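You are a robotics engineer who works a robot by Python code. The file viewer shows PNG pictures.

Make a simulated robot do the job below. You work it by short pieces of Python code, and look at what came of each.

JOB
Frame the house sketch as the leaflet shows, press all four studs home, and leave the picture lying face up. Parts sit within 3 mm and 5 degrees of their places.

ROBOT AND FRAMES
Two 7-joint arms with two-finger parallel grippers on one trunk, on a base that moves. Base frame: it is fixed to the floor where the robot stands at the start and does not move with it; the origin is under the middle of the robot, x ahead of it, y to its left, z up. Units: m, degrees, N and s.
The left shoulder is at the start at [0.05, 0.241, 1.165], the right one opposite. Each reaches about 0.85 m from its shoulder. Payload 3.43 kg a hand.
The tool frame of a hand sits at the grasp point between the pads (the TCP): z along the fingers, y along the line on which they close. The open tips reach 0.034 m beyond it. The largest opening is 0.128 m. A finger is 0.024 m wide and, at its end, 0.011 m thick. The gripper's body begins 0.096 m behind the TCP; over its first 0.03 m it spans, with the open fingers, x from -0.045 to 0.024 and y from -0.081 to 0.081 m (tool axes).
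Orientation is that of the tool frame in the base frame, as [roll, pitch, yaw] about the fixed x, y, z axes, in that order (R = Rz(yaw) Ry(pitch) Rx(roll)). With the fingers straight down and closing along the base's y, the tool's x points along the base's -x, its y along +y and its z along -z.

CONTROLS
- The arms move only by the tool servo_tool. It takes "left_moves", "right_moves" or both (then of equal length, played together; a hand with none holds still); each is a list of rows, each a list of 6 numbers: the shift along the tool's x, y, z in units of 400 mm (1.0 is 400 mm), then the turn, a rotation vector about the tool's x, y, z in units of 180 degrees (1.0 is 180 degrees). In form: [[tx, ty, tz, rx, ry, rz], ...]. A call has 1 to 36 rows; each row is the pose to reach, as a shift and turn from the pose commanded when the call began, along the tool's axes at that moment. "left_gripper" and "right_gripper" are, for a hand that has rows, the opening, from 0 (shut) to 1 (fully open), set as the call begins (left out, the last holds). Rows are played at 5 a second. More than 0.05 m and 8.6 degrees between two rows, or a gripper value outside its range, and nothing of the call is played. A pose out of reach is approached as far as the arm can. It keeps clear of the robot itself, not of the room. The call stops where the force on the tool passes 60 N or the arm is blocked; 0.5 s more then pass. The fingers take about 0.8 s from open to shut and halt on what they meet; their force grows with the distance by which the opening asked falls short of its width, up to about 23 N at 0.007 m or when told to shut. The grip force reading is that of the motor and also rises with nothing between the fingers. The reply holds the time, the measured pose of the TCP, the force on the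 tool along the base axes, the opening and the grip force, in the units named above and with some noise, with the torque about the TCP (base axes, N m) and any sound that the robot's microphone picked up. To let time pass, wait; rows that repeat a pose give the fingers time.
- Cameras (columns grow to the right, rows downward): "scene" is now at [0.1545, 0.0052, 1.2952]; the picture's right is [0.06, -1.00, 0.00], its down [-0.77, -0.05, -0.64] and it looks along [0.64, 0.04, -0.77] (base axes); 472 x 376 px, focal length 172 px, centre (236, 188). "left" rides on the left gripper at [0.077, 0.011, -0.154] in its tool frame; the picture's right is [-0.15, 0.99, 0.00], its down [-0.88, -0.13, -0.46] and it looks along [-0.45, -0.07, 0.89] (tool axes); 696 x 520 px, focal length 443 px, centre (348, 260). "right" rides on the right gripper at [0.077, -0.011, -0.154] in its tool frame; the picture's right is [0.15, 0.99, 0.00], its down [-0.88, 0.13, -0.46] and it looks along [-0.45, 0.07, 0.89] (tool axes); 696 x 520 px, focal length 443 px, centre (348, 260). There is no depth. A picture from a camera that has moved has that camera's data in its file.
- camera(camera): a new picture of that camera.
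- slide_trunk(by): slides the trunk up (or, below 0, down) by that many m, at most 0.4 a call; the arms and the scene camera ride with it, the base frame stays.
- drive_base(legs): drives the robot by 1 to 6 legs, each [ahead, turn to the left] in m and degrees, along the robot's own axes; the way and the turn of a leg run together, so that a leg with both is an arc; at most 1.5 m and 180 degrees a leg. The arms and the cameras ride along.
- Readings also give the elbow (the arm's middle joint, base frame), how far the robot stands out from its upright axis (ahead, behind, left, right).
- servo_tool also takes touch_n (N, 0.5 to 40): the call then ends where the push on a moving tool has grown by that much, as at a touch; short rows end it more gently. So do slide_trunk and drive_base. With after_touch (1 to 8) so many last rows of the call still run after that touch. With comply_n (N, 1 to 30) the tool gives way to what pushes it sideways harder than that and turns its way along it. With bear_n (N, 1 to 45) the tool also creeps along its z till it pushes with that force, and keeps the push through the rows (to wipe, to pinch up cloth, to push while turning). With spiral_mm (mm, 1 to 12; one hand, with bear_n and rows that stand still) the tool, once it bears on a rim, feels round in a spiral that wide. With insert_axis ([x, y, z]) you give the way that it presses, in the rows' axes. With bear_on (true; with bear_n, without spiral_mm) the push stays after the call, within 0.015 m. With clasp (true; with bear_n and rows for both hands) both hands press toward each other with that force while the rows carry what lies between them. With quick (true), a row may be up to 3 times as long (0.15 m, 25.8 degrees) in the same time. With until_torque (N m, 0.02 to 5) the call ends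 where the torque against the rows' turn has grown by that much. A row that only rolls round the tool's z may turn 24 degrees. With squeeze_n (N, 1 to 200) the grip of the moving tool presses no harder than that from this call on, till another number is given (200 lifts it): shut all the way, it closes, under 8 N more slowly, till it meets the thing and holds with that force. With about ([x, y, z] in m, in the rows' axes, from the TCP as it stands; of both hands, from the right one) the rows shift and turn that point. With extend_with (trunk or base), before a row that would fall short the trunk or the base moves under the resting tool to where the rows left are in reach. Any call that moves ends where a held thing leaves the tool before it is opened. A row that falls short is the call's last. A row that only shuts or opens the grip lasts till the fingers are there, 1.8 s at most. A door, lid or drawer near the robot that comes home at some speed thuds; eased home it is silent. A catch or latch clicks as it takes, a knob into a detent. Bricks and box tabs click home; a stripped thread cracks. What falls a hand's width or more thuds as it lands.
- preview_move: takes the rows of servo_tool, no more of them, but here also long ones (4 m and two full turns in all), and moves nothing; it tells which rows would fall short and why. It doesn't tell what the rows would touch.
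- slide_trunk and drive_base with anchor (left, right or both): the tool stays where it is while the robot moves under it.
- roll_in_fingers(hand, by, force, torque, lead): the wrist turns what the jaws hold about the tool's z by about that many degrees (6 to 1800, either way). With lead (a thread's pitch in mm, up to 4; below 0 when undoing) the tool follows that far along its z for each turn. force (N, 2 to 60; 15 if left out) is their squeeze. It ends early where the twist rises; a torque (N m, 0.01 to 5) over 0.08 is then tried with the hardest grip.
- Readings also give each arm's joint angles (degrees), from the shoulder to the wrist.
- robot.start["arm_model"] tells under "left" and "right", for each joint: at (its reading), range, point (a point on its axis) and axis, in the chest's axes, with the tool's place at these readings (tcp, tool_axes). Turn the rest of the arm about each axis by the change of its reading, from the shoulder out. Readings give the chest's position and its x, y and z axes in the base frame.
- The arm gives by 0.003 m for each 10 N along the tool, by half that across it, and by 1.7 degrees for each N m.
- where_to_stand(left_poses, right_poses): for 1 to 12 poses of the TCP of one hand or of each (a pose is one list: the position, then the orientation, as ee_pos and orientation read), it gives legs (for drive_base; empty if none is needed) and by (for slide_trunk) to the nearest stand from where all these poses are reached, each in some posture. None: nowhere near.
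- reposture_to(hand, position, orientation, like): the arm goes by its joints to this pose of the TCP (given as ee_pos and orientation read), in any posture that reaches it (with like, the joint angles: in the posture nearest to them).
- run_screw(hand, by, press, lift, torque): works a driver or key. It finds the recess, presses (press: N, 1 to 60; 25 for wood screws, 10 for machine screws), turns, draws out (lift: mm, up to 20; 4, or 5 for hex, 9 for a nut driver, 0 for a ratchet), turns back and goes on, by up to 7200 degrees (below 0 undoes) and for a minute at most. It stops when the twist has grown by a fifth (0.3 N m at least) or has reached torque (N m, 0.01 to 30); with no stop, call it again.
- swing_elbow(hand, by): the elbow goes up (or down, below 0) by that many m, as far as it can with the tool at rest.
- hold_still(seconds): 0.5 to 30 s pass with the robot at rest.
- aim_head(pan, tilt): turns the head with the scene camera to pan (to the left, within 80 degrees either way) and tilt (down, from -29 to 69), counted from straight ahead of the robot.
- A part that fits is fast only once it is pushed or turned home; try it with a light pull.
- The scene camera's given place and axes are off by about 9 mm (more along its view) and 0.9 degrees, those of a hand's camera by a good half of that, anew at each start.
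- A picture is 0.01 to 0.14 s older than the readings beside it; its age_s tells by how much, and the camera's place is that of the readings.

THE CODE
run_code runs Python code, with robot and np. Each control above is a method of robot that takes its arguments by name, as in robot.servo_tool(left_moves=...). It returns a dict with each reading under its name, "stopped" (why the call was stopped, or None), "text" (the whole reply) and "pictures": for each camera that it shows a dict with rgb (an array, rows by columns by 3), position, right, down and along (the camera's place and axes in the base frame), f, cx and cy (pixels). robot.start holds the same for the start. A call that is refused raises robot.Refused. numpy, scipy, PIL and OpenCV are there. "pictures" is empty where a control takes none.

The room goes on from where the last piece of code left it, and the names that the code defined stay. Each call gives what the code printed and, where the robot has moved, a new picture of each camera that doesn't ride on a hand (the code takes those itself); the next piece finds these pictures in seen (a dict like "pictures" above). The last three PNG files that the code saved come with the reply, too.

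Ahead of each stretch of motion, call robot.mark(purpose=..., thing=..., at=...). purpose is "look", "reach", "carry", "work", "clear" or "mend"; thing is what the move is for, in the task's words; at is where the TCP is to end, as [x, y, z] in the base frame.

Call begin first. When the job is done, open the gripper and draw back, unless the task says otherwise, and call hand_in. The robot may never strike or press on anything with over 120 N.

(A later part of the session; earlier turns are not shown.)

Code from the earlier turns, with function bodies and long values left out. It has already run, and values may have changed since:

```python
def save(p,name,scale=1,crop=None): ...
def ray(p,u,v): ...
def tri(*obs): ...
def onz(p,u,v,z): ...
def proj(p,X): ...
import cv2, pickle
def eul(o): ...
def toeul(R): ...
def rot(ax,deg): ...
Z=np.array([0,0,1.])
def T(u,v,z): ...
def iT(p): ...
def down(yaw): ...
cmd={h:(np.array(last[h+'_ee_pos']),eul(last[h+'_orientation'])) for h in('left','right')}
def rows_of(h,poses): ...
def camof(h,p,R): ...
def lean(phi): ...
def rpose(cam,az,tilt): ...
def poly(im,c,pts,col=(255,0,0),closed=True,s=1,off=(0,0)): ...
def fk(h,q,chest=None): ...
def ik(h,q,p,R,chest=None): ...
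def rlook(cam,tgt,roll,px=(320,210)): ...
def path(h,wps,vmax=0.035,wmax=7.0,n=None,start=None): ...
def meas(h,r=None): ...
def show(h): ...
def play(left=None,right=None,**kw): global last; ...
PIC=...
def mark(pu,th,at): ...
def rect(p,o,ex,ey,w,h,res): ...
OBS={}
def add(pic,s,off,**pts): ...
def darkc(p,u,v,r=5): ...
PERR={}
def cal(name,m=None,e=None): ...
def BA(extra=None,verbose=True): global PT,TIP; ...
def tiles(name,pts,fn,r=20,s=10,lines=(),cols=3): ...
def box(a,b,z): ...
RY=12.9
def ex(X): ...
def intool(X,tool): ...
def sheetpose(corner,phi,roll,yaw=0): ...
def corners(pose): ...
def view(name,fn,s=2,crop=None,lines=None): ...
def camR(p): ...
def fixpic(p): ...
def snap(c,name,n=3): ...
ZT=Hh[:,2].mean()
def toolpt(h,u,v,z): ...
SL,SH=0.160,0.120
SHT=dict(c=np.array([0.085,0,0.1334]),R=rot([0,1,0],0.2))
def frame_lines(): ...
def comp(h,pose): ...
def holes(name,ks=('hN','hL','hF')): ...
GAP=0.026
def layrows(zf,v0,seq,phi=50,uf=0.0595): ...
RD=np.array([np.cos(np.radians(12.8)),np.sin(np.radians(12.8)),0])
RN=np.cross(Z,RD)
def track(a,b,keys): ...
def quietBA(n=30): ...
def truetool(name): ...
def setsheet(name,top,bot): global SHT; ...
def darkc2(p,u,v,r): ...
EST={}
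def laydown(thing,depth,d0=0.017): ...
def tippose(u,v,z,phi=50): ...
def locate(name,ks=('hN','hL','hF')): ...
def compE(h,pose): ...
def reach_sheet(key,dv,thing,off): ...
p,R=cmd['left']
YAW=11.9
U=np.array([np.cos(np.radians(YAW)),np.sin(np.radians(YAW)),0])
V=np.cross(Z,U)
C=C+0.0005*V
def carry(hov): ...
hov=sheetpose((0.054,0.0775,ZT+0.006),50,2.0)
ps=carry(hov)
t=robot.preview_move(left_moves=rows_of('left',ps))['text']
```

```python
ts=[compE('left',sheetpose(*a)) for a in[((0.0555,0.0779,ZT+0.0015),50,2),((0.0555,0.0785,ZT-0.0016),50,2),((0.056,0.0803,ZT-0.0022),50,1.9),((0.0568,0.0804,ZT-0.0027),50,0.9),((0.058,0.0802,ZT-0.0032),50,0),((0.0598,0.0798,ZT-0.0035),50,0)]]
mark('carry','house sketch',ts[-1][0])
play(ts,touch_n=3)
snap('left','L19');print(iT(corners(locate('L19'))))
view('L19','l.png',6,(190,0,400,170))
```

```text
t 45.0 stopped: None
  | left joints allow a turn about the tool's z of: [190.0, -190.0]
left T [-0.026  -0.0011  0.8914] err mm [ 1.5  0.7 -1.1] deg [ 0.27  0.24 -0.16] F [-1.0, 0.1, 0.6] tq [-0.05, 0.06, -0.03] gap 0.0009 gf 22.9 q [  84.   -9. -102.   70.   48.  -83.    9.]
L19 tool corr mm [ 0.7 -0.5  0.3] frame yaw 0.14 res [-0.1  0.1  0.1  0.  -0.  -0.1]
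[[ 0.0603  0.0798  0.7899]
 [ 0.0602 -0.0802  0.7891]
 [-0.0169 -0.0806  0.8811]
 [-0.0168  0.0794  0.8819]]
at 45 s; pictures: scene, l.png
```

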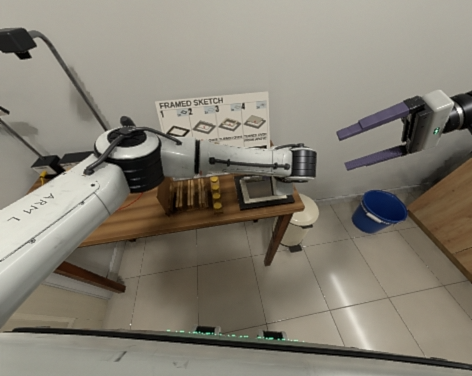

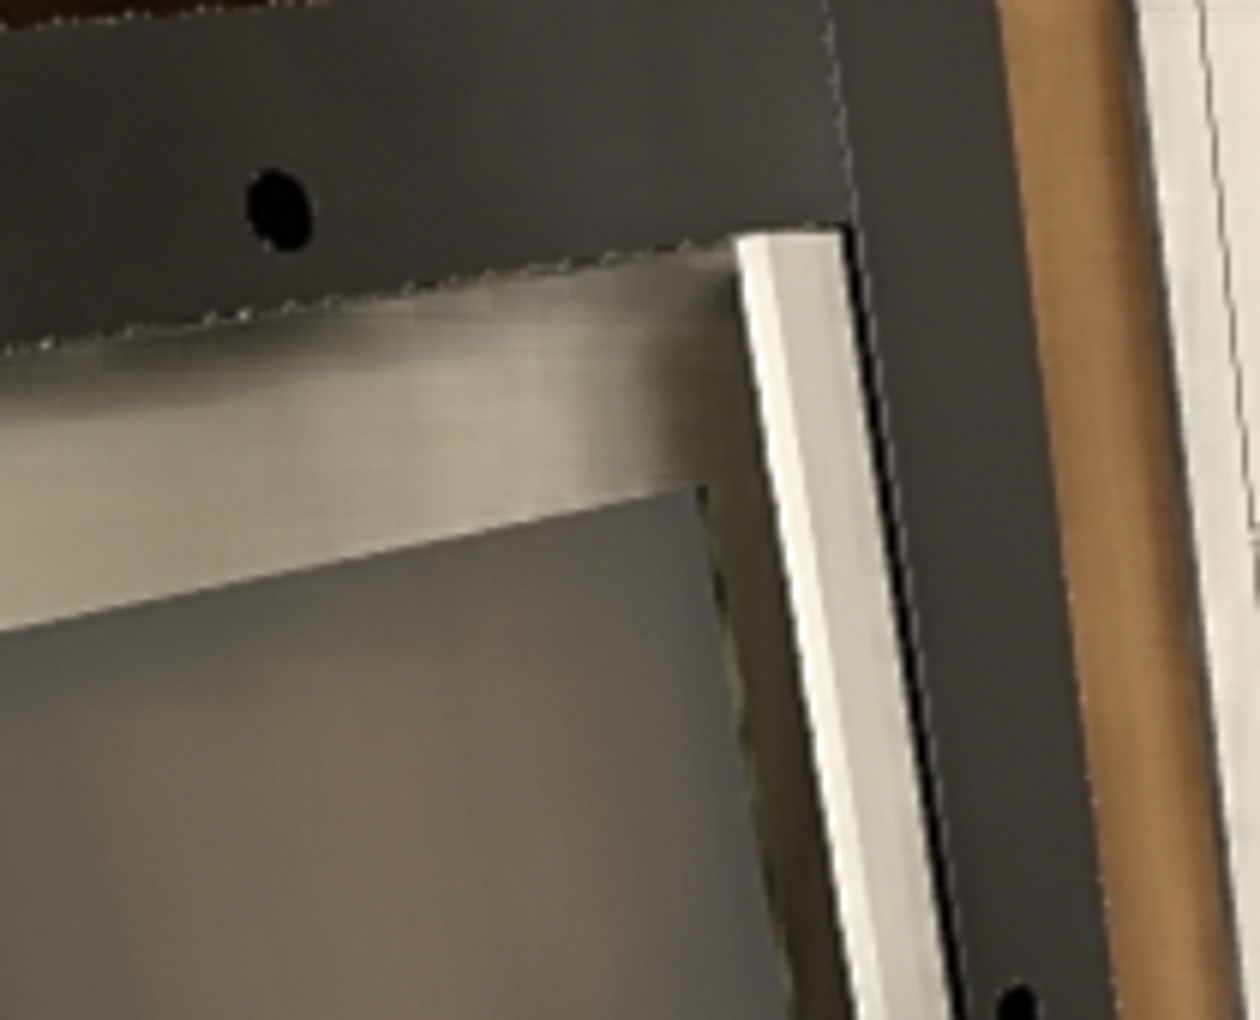

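```python
def laydown(thing,depth):
    zf=ZT-depth;v0=iT(EST['left'][0])[1]-(iT(corners(EST['left']))[:,1].mean())
    d0=0.034-(SHT['c'][2]-SH)-0.001
    thE=np.degrees(np.arcsin((0.0075+depth)/SH))
    seq=[(41.5,d0,51),(37,d0-.0005,53),(31.5,d0-.002,55.5),(26,.015,58),(21,.013,60.5),(thE+10,.0105,62),(thE+6,.0075,62),(thE+2.8,.004,62),(thE,.0005,62)]
    a=[layrows(zf,v0,[(t,d)],phi,0.060)[0] for t,d,phi in seq];p,R=a[-1];k=len(a)
    a+=[(p-0.003*U,R),(p-0.005*U+0.002*Z,R),(p-0.007*U+0.014*Z,R),(p-0.004*U+0.035*Z+0.008*V,R)]
    ts=[compE('left',x) for x in a]
    t=robot.preview_move(left_moves=rows_of('left',ts))['text'];assert t.startswith('every'),t
    mark('carry',thing,ts[k-1][0])
    play([cmd['left']],left_gripper=GAP/0.128)
    play(ts)
laydown('house sketch',0.0048)
snap('left','L20');snap('right','R20')
view('L20','l.png',2);view('R20','r.png',4,(100,0,420,260))
```

```text
t 45.7 stopped: None
  | left joints allow a turn about the tool's z of: [190.0, -190.0]
left T [-0.0258 -0.0008  0.8914] err mm [ 1.6  1.  -1.1] deg [ 0.27  0.24 -0.16] F [0.0, 0.2, 0.2] tq [-0.05, 0.02, 0.0] gap 0.0256 gf 0.1 q [  84.   -9. -102.   70.   48.  -83.    9.]
t 48.8 stopped: None
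  | left joints allow a turn about the tool's z of: [180.0, -190.0]
left T [-0.0691  0.0083  0.8729] err mm [0.7 1.7 0.4] deg [-0.09  0.   -0.02] F [0.8, -0.4, 0.0] tq [-0.01, -0.02, 0.01] gap 0.0256 gf 0.0 q [ 82.  -6. -97.  75.  56. -84.   8.]
at 49 s; pictures: scene, l.png, r.png
```

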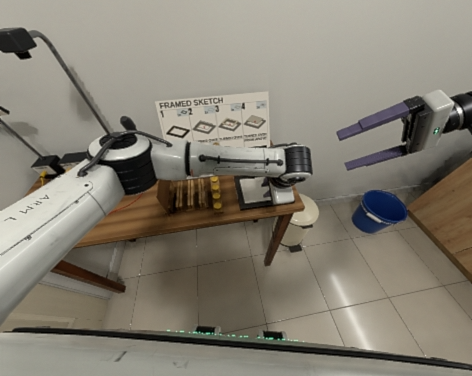

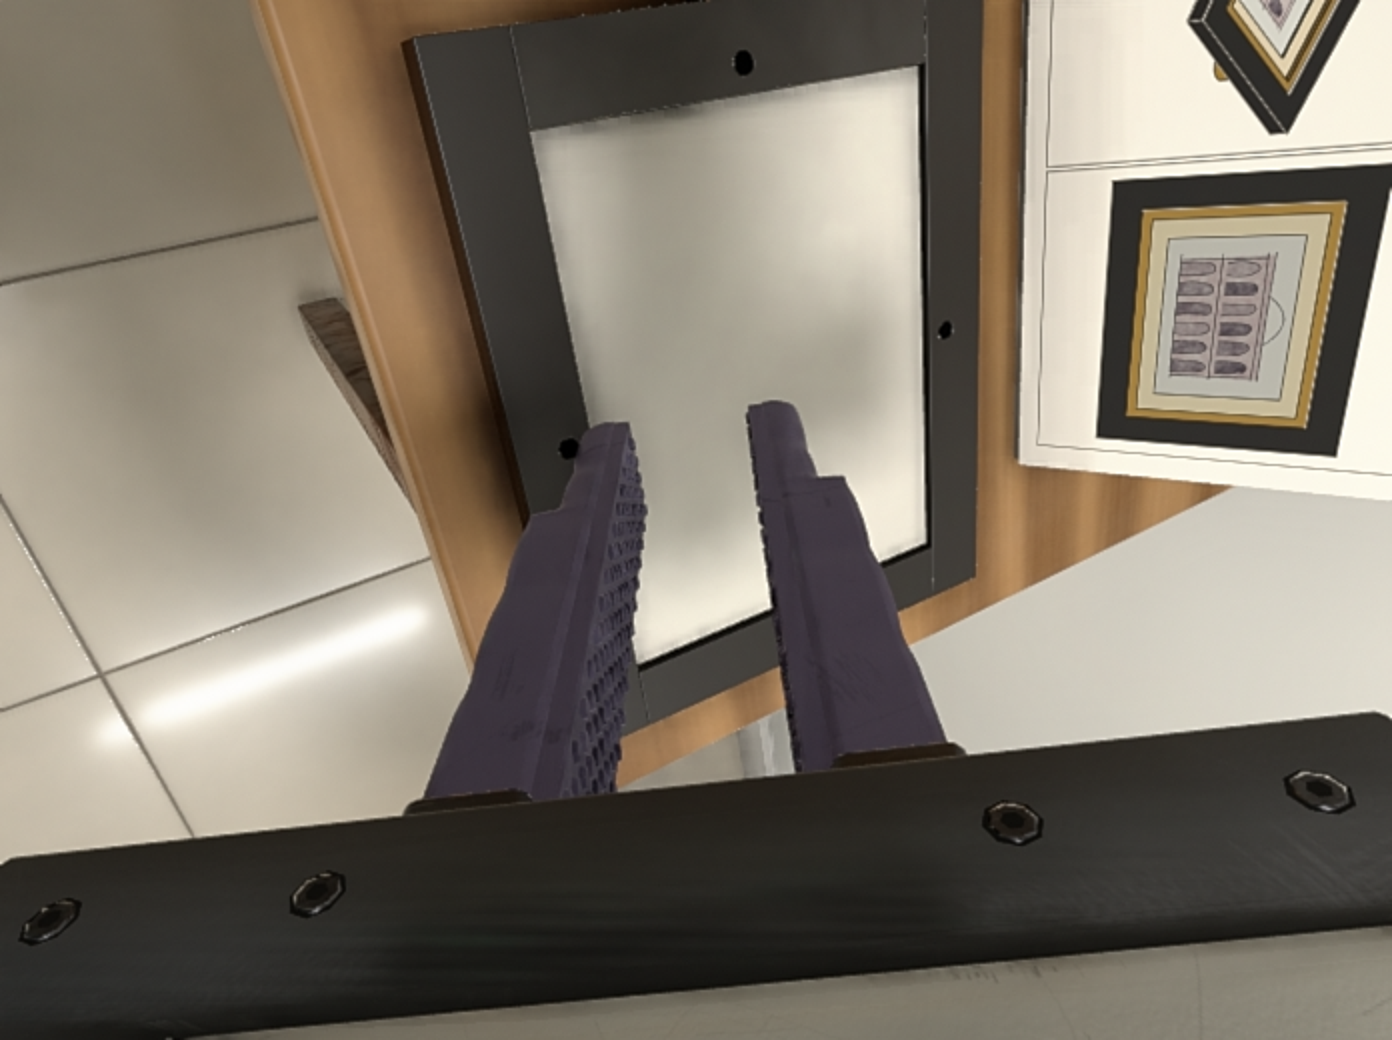

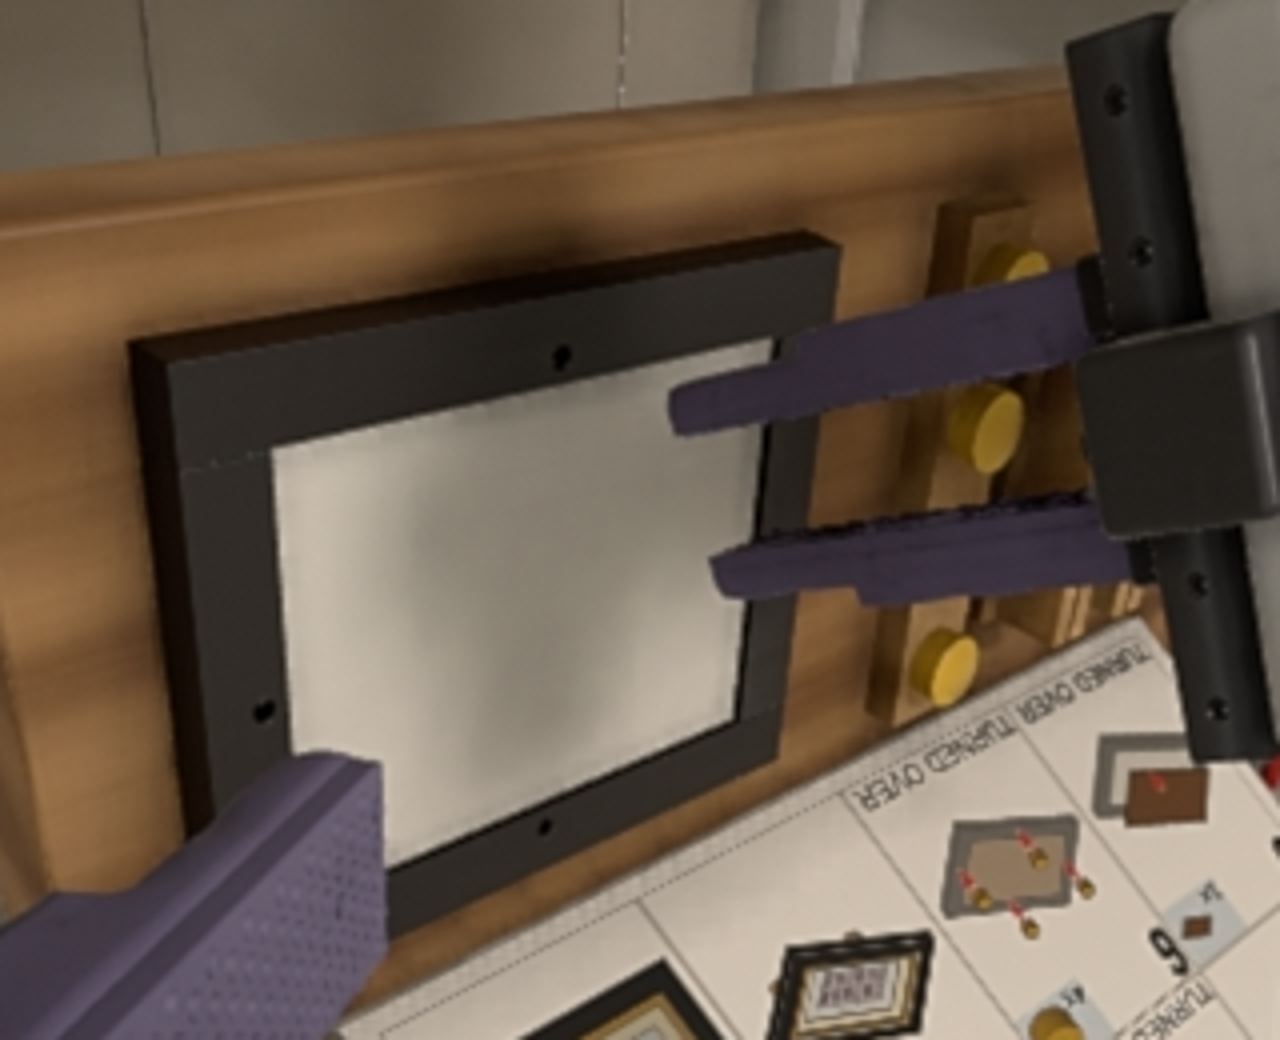

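```python
def reach_sheet(key,dv,thing,off):
    X=PT[key]+0.081*RD+dv*RN;X[2]=0.9228
    g=(X-(T(*off)-C),down(RY));u,v,z=iT(g[0]);p,R=cmd['left']
    w=[(T(-0.05,0.085,0.95),rot(V,-19)@down(RY-65)),(T(u-0.004,v-0.03,0.99),down(RY-6)),(g[0]+0.04*Z,g[1]),g]
    ps=path('left',w,vmax=0.035)
    ps=ps[:-1]+[((ps[-2][0]+3*g[0])/4,g[1]),g] if np.linalg.norm(ps[-2][0]-g[0])>0.008 else ps
    print(np.array([iT(a[0]) for a in ps[-6:]]).round(3))
    t=robot.preview_move(left_moves=rows_of('left',ps))['text'];assert t.startswith('every'),t
    mark('reach',thing,X);play(ps);print('want',iT(X));return X
X=reach_sheet('bkN',0.0005,'backboard',(0.001,0.0005,0.0003))
snap('left','L21');view('L21','l.png',2)
```

```text
[[-0.002  0.304  0.99 ]
 [ 0.003  0.336  0.986]
 [ 0.005  0.355  0.96 ]
 [ 0.005  0.355  0.935]
 [ 0.005  0.355  0.926]
 [ 0.005  0.355  0.922]]
t 52.9 stopped: None
  | left joints allow a turn about the tool's z of: [220.0, -120.0]
left T [0.0076 0.3581 0.9247] err mm [2.4 2.7 2.2] deg [-0.04  0.2  -0.3 ] F [-0.2, -0.5, 0.4] tq [0.04, 0.02, 0.01] gap 0.0256 gf 0.0 q [ 77.  44. -72.  85.  80. -98.  50.]
want [0.0062 0.3559 0.9228]
at 53 s; pictures: scene, l.png
```

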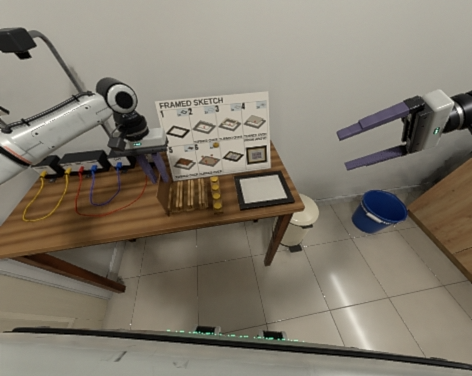

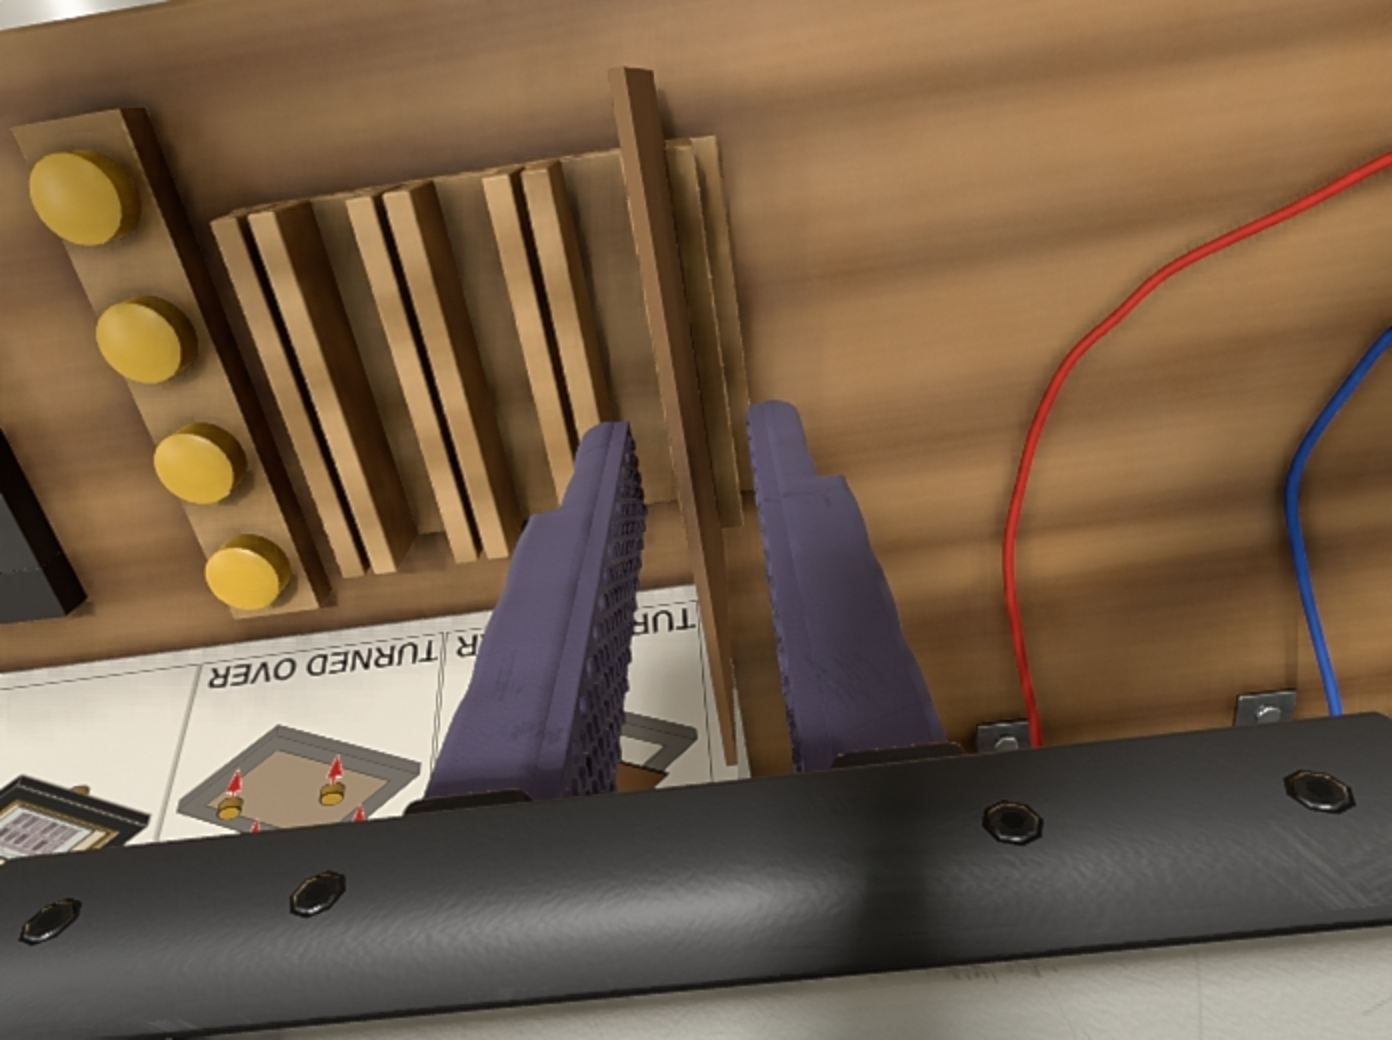

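```python
p,R=cmd['left'];play([(p-0.002*V-0.0012*Z,R)],left_gripper=0.0)
snap('left','L22');tiles('L22',[(320,36)],'a.png',r=22,cols=1,s=14)
add('L21',2,(0,0),hoR=(11,129),hoL=(121,109),s1=(76,198),s2=(139,342),s3=(195,468),s4=(243,577),bkN=(617,68),bkF=(731,765))
track('L21','L22',['hoR','hoL'])
g=[cv2.cvtColor(PIC[n]['rgb'],cv2.COLOR_RGB2GRAY) for n in('L21','L22')]
ks=['s1','s2','s3','s4'];p0=np.array([OBS[('L21',k)] for k in ks],np.float32)-.5
p1,_,_=cv2.calcOpticalFlowPyrLK(g[0],g[1],p0,None,winSize=(51,51),maxLevel=1);print(p1-p0)
for k,q in zip(ks,p1): OBS[('L22',k)]=tuple(q.astype(float)+.5)
quietBA()
print({k:(np.r_[v[:3]*1000,np.degrees(v[3:])]).round(2) for k,v in PERR.items() if k in('L21','L22')})
print([iT(PT[k]) for k in ks+['hoL','hoR','glN','hN']])
```

```text
t 53.6 stopped: None
  | left joints allow a turn about the tool's z of: [220.0, -120.0]
left T [0.009  0.3551 0.9233] err mm [3.8 1.7 2. ] deg [ 0.05  0.22 -0.3 ] F [-0.2, 0.0, 1.3] tq [0.0, 0.01, 0.0] gap 0.002 gf 22.8 q [ 77.  44. -72.  84.  80. -98.  51.]
[[1.2000000476837158, -2.4000000953674316], [2.0, -2.0]]
[[ 1.932  -1.75  ]
 [ 1.8859 -1.1771]
 [ 1.7659 -0.7898]
 [ 1.7552 -0.3372]]
  res L3 iFL [ 0.9 -0.3]
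  res L21 hoR [ 0.8 -0.4]
  res L22 hoR [ 1.1 -0. ]
cost 77.06248635085825 tip [0.0111 0.001  0.0338]
left [ 3.8 -0.4 -4.5] [-0.24  0.16 -0.48] sd [0.7 0.5 0.8]
right [ 3.4  3.4 -2.4] [-0.35  0.64  0.37] sd [0.7 0.7 1. ]
{'L21': array([ 0.39, -0.24, -0.05,  0.03, -0.02, -0.03]), 'L22': array([-0.12, -0.  ,  0.01,  0.01,  0.01, -0.02])}
[array([-0.0628,  0.1814,  0.804 ]), array([-0.0188,  0.1821,  0.8037]), array([0.0256, 0.1829, 0.8035]), array([0.0694, 0.1841, 0.8037]), array([-0.0846,  0.198 ,  0.793 ]), array([-0.0836,  0.164 ,  0.7931]), array([-0.0742,  0.3171,  0.9093]), array([-0.0682, -0.0007,  0.7933])]
at 54 s; pictures: scene, a.png
```

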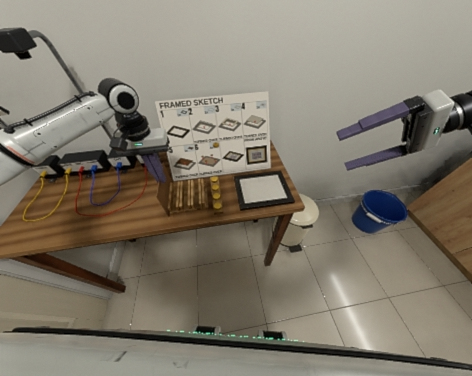

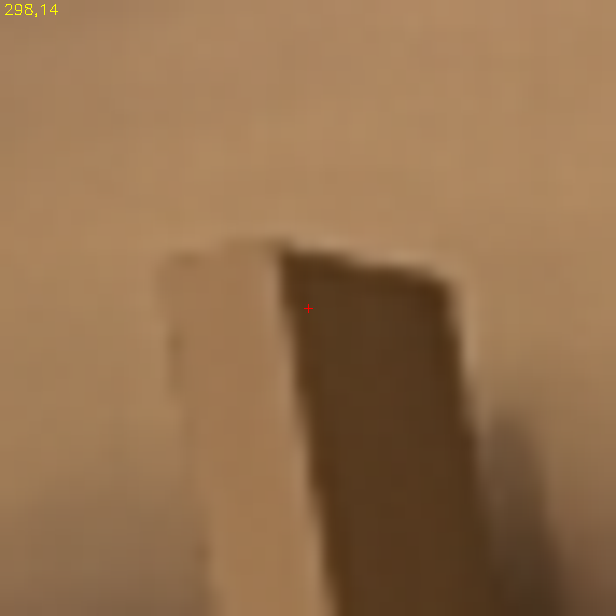

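```python
setsheet('L22',(313.5,32),(328.0,34.25))
def carry(hov):
    p,R=cmd['left'];u,v,z=iT(p)
    w=[(p+0.03*Z,R),(p+0.06*Z,R),(T(u-0.004,v-0.05,z+0.08),down(RY-10)),(T(-0.02,0.10,0.99),rot(V,-21)@down(RY-62)),(hov[0]+0.022*Z,hov[1]),hov]
    return path('left',w,vmax=0.028)
hov=sheetpose((0.053,0.077,ZT+0.0065),50,1.6)
ps=carry(hov)
print(np.array([iT(corners(a)[:2]).round(3).ravel() for a in ps]))
t=robot.preview_move(left_moves=rows_of('left',ps))['text'];assert t.startswith('every'),t
mark('carry','backboard',hov[0]);play(ps)
snap('left','L23');print(iT(corners(locate('L23',('hN','hL')))))
view('L23','l.png',6,(190,0,400,170))
```

```text
[ 0.0833 -0.0004  0.014 ] [0.0826 0.0001 0.134 ]
[[-0.077  0.352  0.8    0.083  0.355  0.801]
 [-0.077  0.352  0.824  0.083  0.355  0.825]
 [-0.078  0.351  0.851  0.082  0.353  0.852]
 [-0.079  0.333  0.864  0.08   0.321  0.864]
 [-0.08   0.314  0.867  0.077  0.286  0.868]
 [-0.079  0.295  0.866  0.075  0.25   0.869]
 [-0.074  0.278  0.863  0.073  0.215  0.87 ]
 [-0.066  0.261  0.86   0.073  0.182  0.872]
 [-0.056  0.245  0.857  0.072  0.151  0.874]
 [-0.045  0.228  0.854  0.071  0.12   0.876]
 [-0.034  0.21   0.852  0.069  0.091  0.878]
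 [-0.021  0.192  0.851  0.066  0.061  0.879]
 [-0.009  0.172  0.851  0.063  0.032  0.879]
 [ 0.004  0.153  0.85   0.06   0.005  0.877]
 [ 0.017  0.135  0.849  0.057 -0.018  0.872]
 [ 0.029  0.116  0.847  0.055 -0.041  0.864]
 [ 0.042  0.097  0.843  0.052 -0.063  0.853]
 [ 0.052  0.079  0.83   0.05  -0.081  0.834]
 [ 0.053  0.077  0.81   0.05  -0.083  0.813]
 [ 0.053  0.077  0.8    0.05  -0.083  0.803]]
t 58.3 stopped: None
  | left joints allow a turn about the tool's z of: [190.0, -190.0]
left T [-0.035  -0.0031  0.9037] err mm [-0.6 -0.5 -0.3] deg [ 0.18  0.04 -0.17] F [-1.4, -0.2, -0.9] tq [0.04, 0.01, 0.0] gap 0.0021 gf 22.4 q [  85.   -8. -101.   74.   47.  -84.   10.]
L23 tool corr mm [ 0.5 -0.4 -0.3] frame yaw 0.13 res [ 0.  -0.1 -0.   0. ]
[[ 0.0534  0.0759  0.7997]
 [ 0.0495 -0.0841  0.8026]
 [-0.0276 -0.0806  0.8944]
 [-0.0237  0.0794  0.8916]]
at 58 s; pictures: scene, l.png
```

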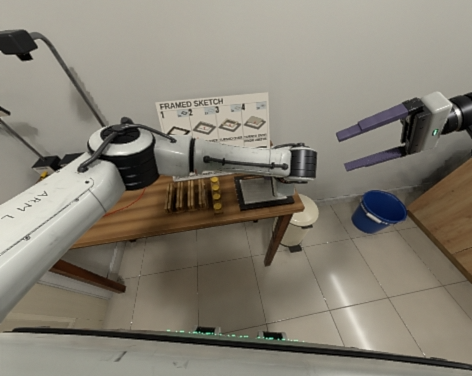

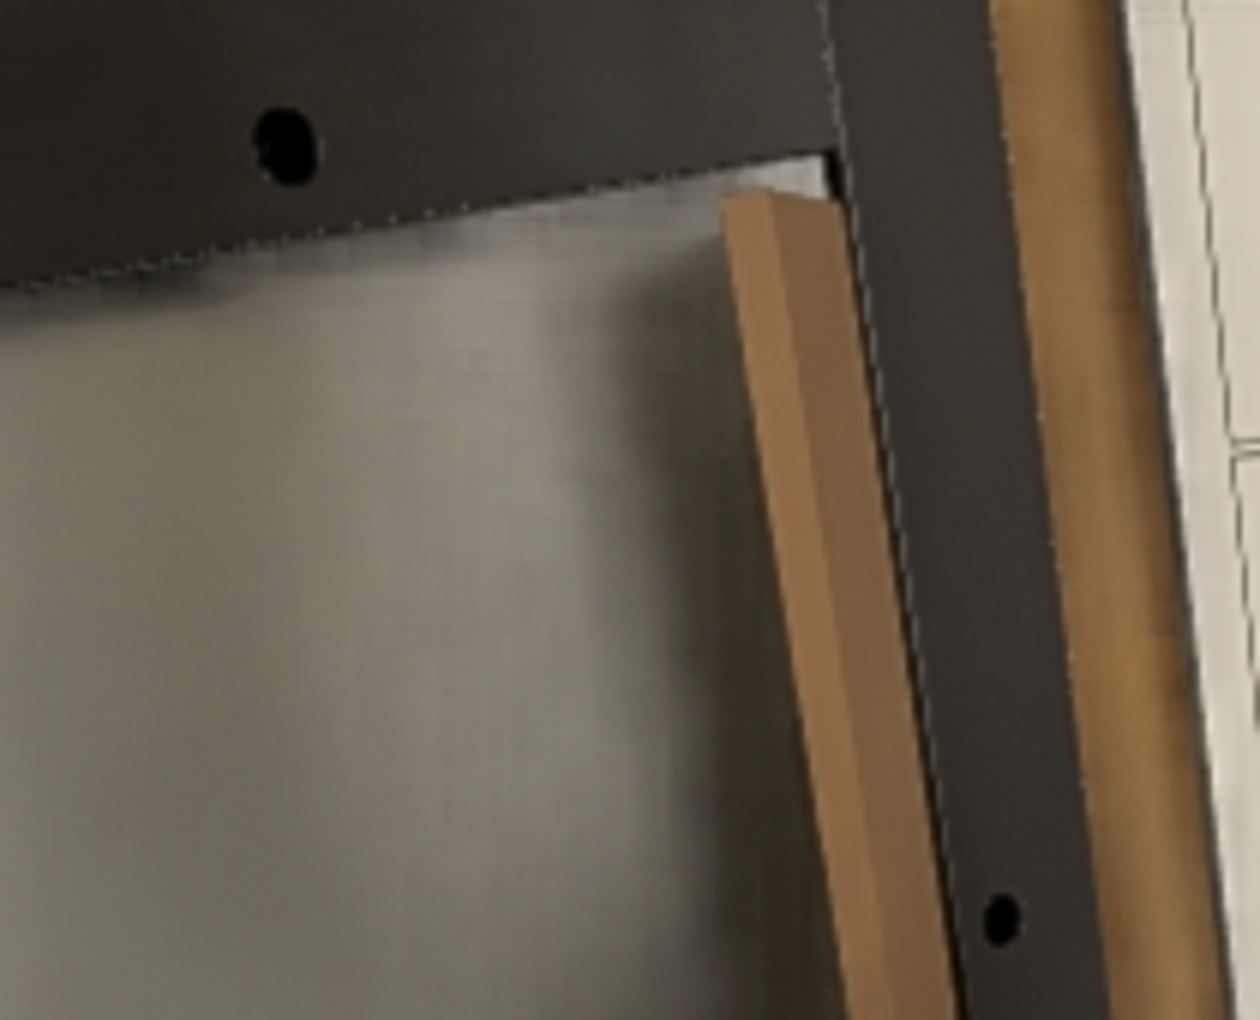

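```python
print(iT(corners(locate('L23'))))
ts=[compE('left',sheetpose(*a)) for a in[((0.0545,0.0772,ZT+0.0025),50,1.8),((0.0555,0.0783,ZT-0.0002),50,1.9),((0.056,0.0792,ZT-0.001),50,1.9)]]
mark('carry','backboard',ts[-1][0])
play(ts,touch_n=3)
snap('left','L24');print(iT(corners(locate('L24'))))
view('L24','l.png',6,(190,0,400,170))
```

```text
L23 tool corr mm [ 0.5 -0.4 -0.4] frame yaw 0.11 res [-0.  -0.   0.1  0.  -0.1 -0.1]
[[ 0.0534  0.0759  0.7996]
 [ 0.0496 -0.084   0.8024]
 [-0.0275 -0.0806  0.8943]
 [-0.0237  0.0794  0.8915]]
t 59.3 stopped: None
  | left joints allow a turn about the tool's z of: [190.0, -190.0]
left T [-0.0296  0.0009  0.8975] err mm [ 2.  -0.5 -0.1] deg [0.2  0.15 0.09] F [0.1, -0.7, 0.1] tq [-0.02, 0.02, -0.01] gap 0.0021 gf 22.5 q [  84.   -7. -101.   74.   47.  -83.   11.]
L24 tool corr mm [-0.6 -0.4  0.2] frame yaw 0.11 res [ 0.   0.1  0.1 -0.1 -0.1  0. ]
[[ 0.0568  0.0799  0.7932]
 [ 0.0545 -0.08    0.7973]
 [-0.0225 -0.0766  0.8893]
 [-0.0201  0.0834  0.8852]]
at 59 s; pictures: scene, l.png
```

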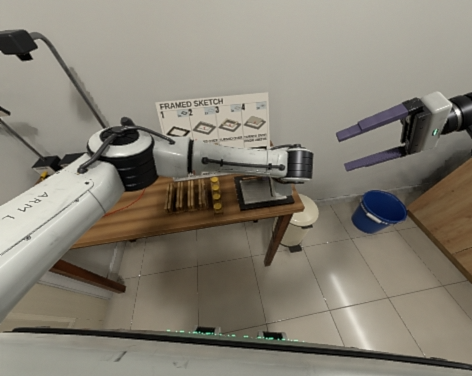

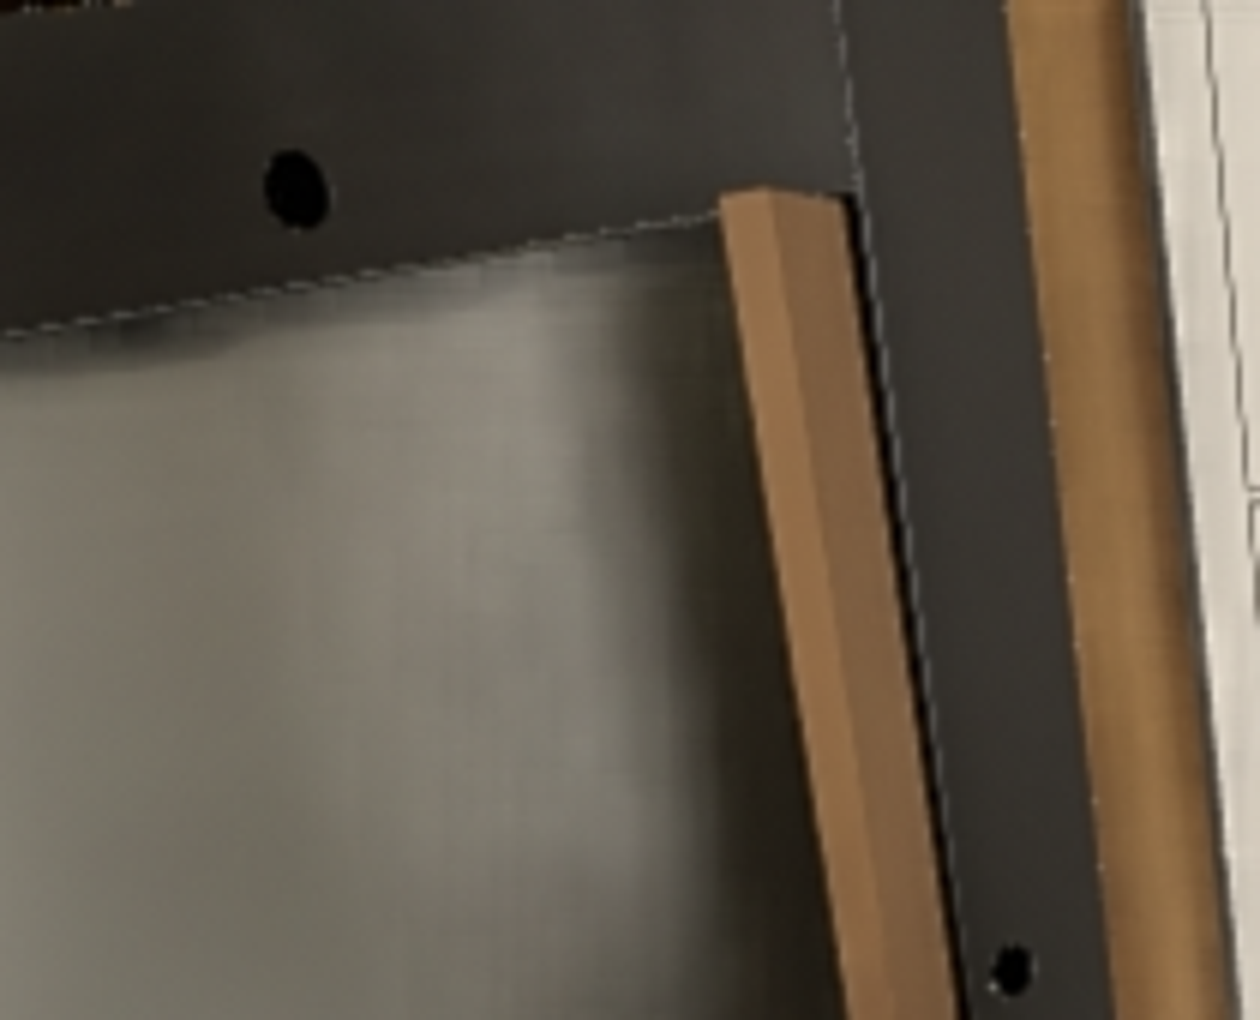

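```python
ts=[compE('left',sheetpose(*a)) for a in[((0.0568,0.0802,ZT-0.001),50,1.0),((0.0572,0.0802,ZT-0.0014),50,0.1),((0.059,0.080,ZT-0.0018),50,0)]]
mark('carry','backboard',ts[-1][0])
play(ts,touch_n=3)
snap('left','L25');print(iT(corners(locate('L25'))))
view('L25','l.png',6,(190,0,400,170))
```

```text
t 60.2 stopped: None
  | left joints allow a turn about the tool's z of: [190.0, -190.0]
left T [-0.0284 -0.0015  0.8934] err mm [-0.   1.  -0.4] deg [-0.07  0.17 -0.17] F [0.1, -0.4, -1.0] tq [0.02, 0.02, -0.02] gap 0.0021 gf 22.6 q [  84.   -9. -101.   71.   47.  -83.   10.]
L25 tool corr mm [ 1.1 -0.9  0.2] frame yaw 0.12 res [-0.  0.  0.  0. -0. -0.]
[[ 0.0591  0.0799  0.7909]
 [ 0.058  -0.0801  0.7915]
 [-0.019  -0.0792  0.8835]
 [-0.018   0.0808  0.8829]]
at 60 s; pictures: scene, l.png
```

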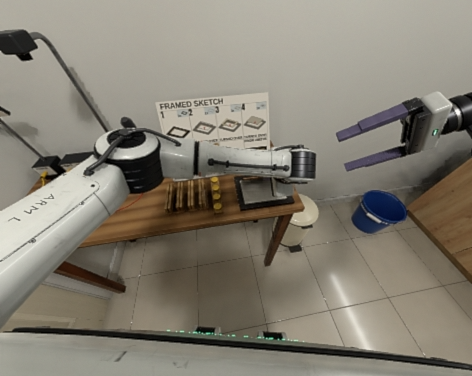

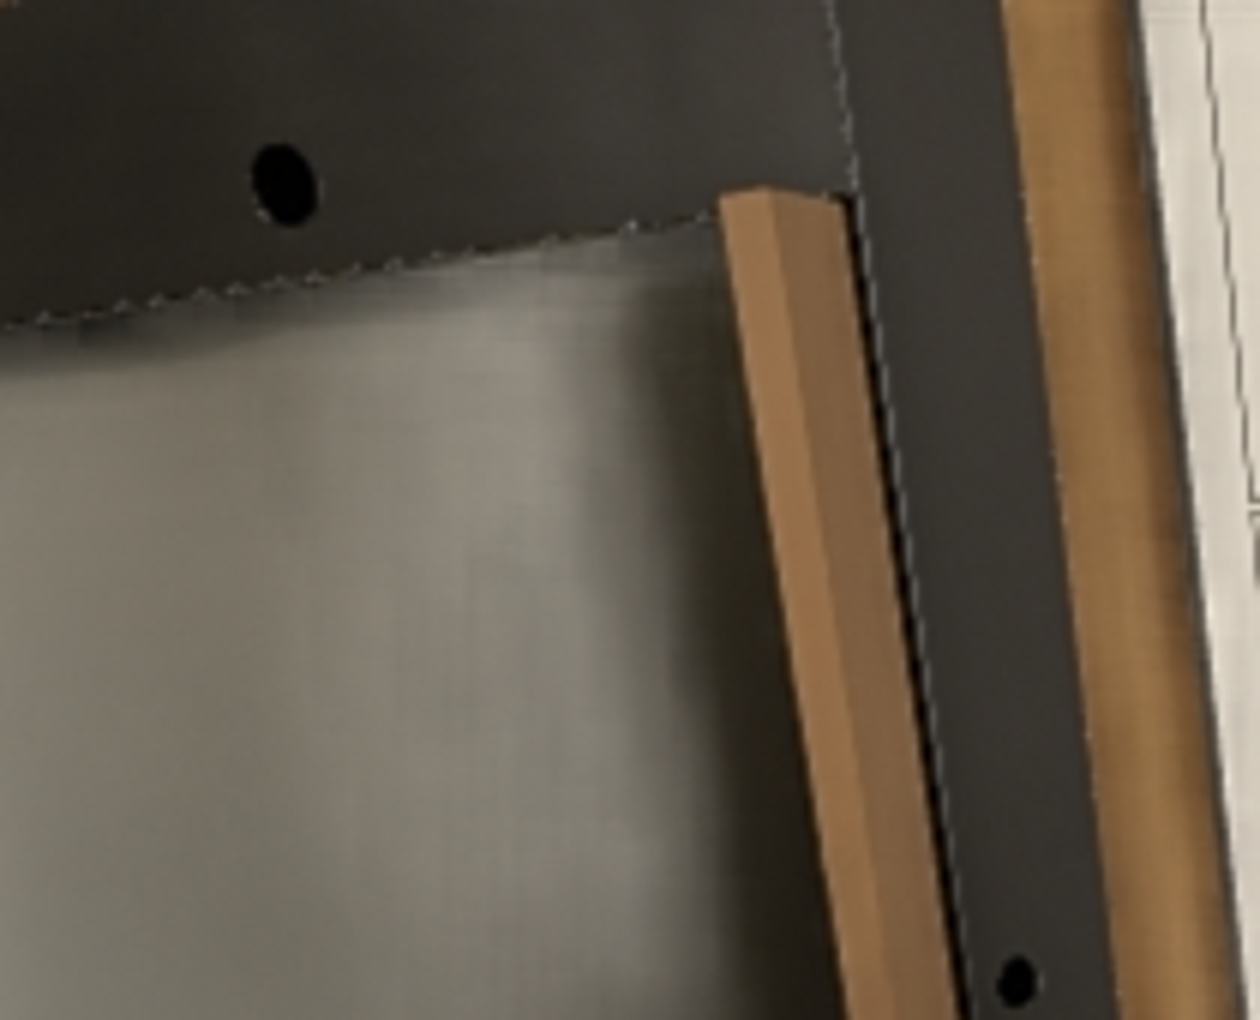

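```python
depth=0.003;zf=ZT-depth;v0=iT(EST['left'][0])[1]-(iT(corners(EST['left']))[:,1].mean())
seq=[(41.5,.019,50),(36,.020,50),(30,.0208,50),(24,.0214,51),(19,.0218,52),(15,.022,53),(13,.017,57),(10.5,.012,60),(8,.007,62),(6.3,.0035,62),(5,.0005,62)]
a=[layrows(zf,v0,[(t,d)],phi,0.0597)[0] for t,d,phi in seq];p,R=a[-1];k=len(a)
a+=[(p-0.003*U,R),(p-0.005*U+0.002*Z,R),(p-0.007*U+0.014*Z,R),(p-0.004*U+0.035*Z+0.012*V,R)]
ts=[compE('left',x) for x in a]
print(iT(cmd['left'][0]),iT(ts[0][0]))
t=robot.preview_move(left_moves=rows_of('left',ts))['text'];assert t.startswith('every'),t
mark('carry','backboard',ts[k-1][0])
play([cmd['left']],left_gripper=GAP/0.128)
play(ts)
snap('left','L26');snap('right','R26')
view('L26','l.png',2);view('R26','r.png',4,(100,0,420,260))
```

```text
[-0.0284 -0.0025  0.8938] [-0.0309 -0.0028  0.8901]
t 61.1 stopped: None
  | left joints allow a turn about the tool's z of: [190.0, -190.0]
left T [-0.0287 -0.0017  0.8934] err mm [-0.3  0.8 -0.4] deg [ 0.05  0.09 -0.27] F [1.1, -0.3, -0.3] tq [-0.03, -0.01, -0.03] gap 0.026 gf 0.7 q [  84.   -9. -101.   71.   47.  -83.   10.]
t 64.6 stopped: None
  | left joints allow a turn about the tool's z of: [180.0, -190.0]
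left T [-0.0679  0.0073  0.8724] err mm [ 1.3 -1.9  0.5] deg [ 0.07  0.06 -0.05] F [0.4, -0.3, -0.2] tq [0.01, 0.0, 0.04] gap 0.0258 gf 0.0 q [ 84.  -6. -98.  75.  58. -84.   8.]
at 65 s; pictures: scene, l.png, r.png
```

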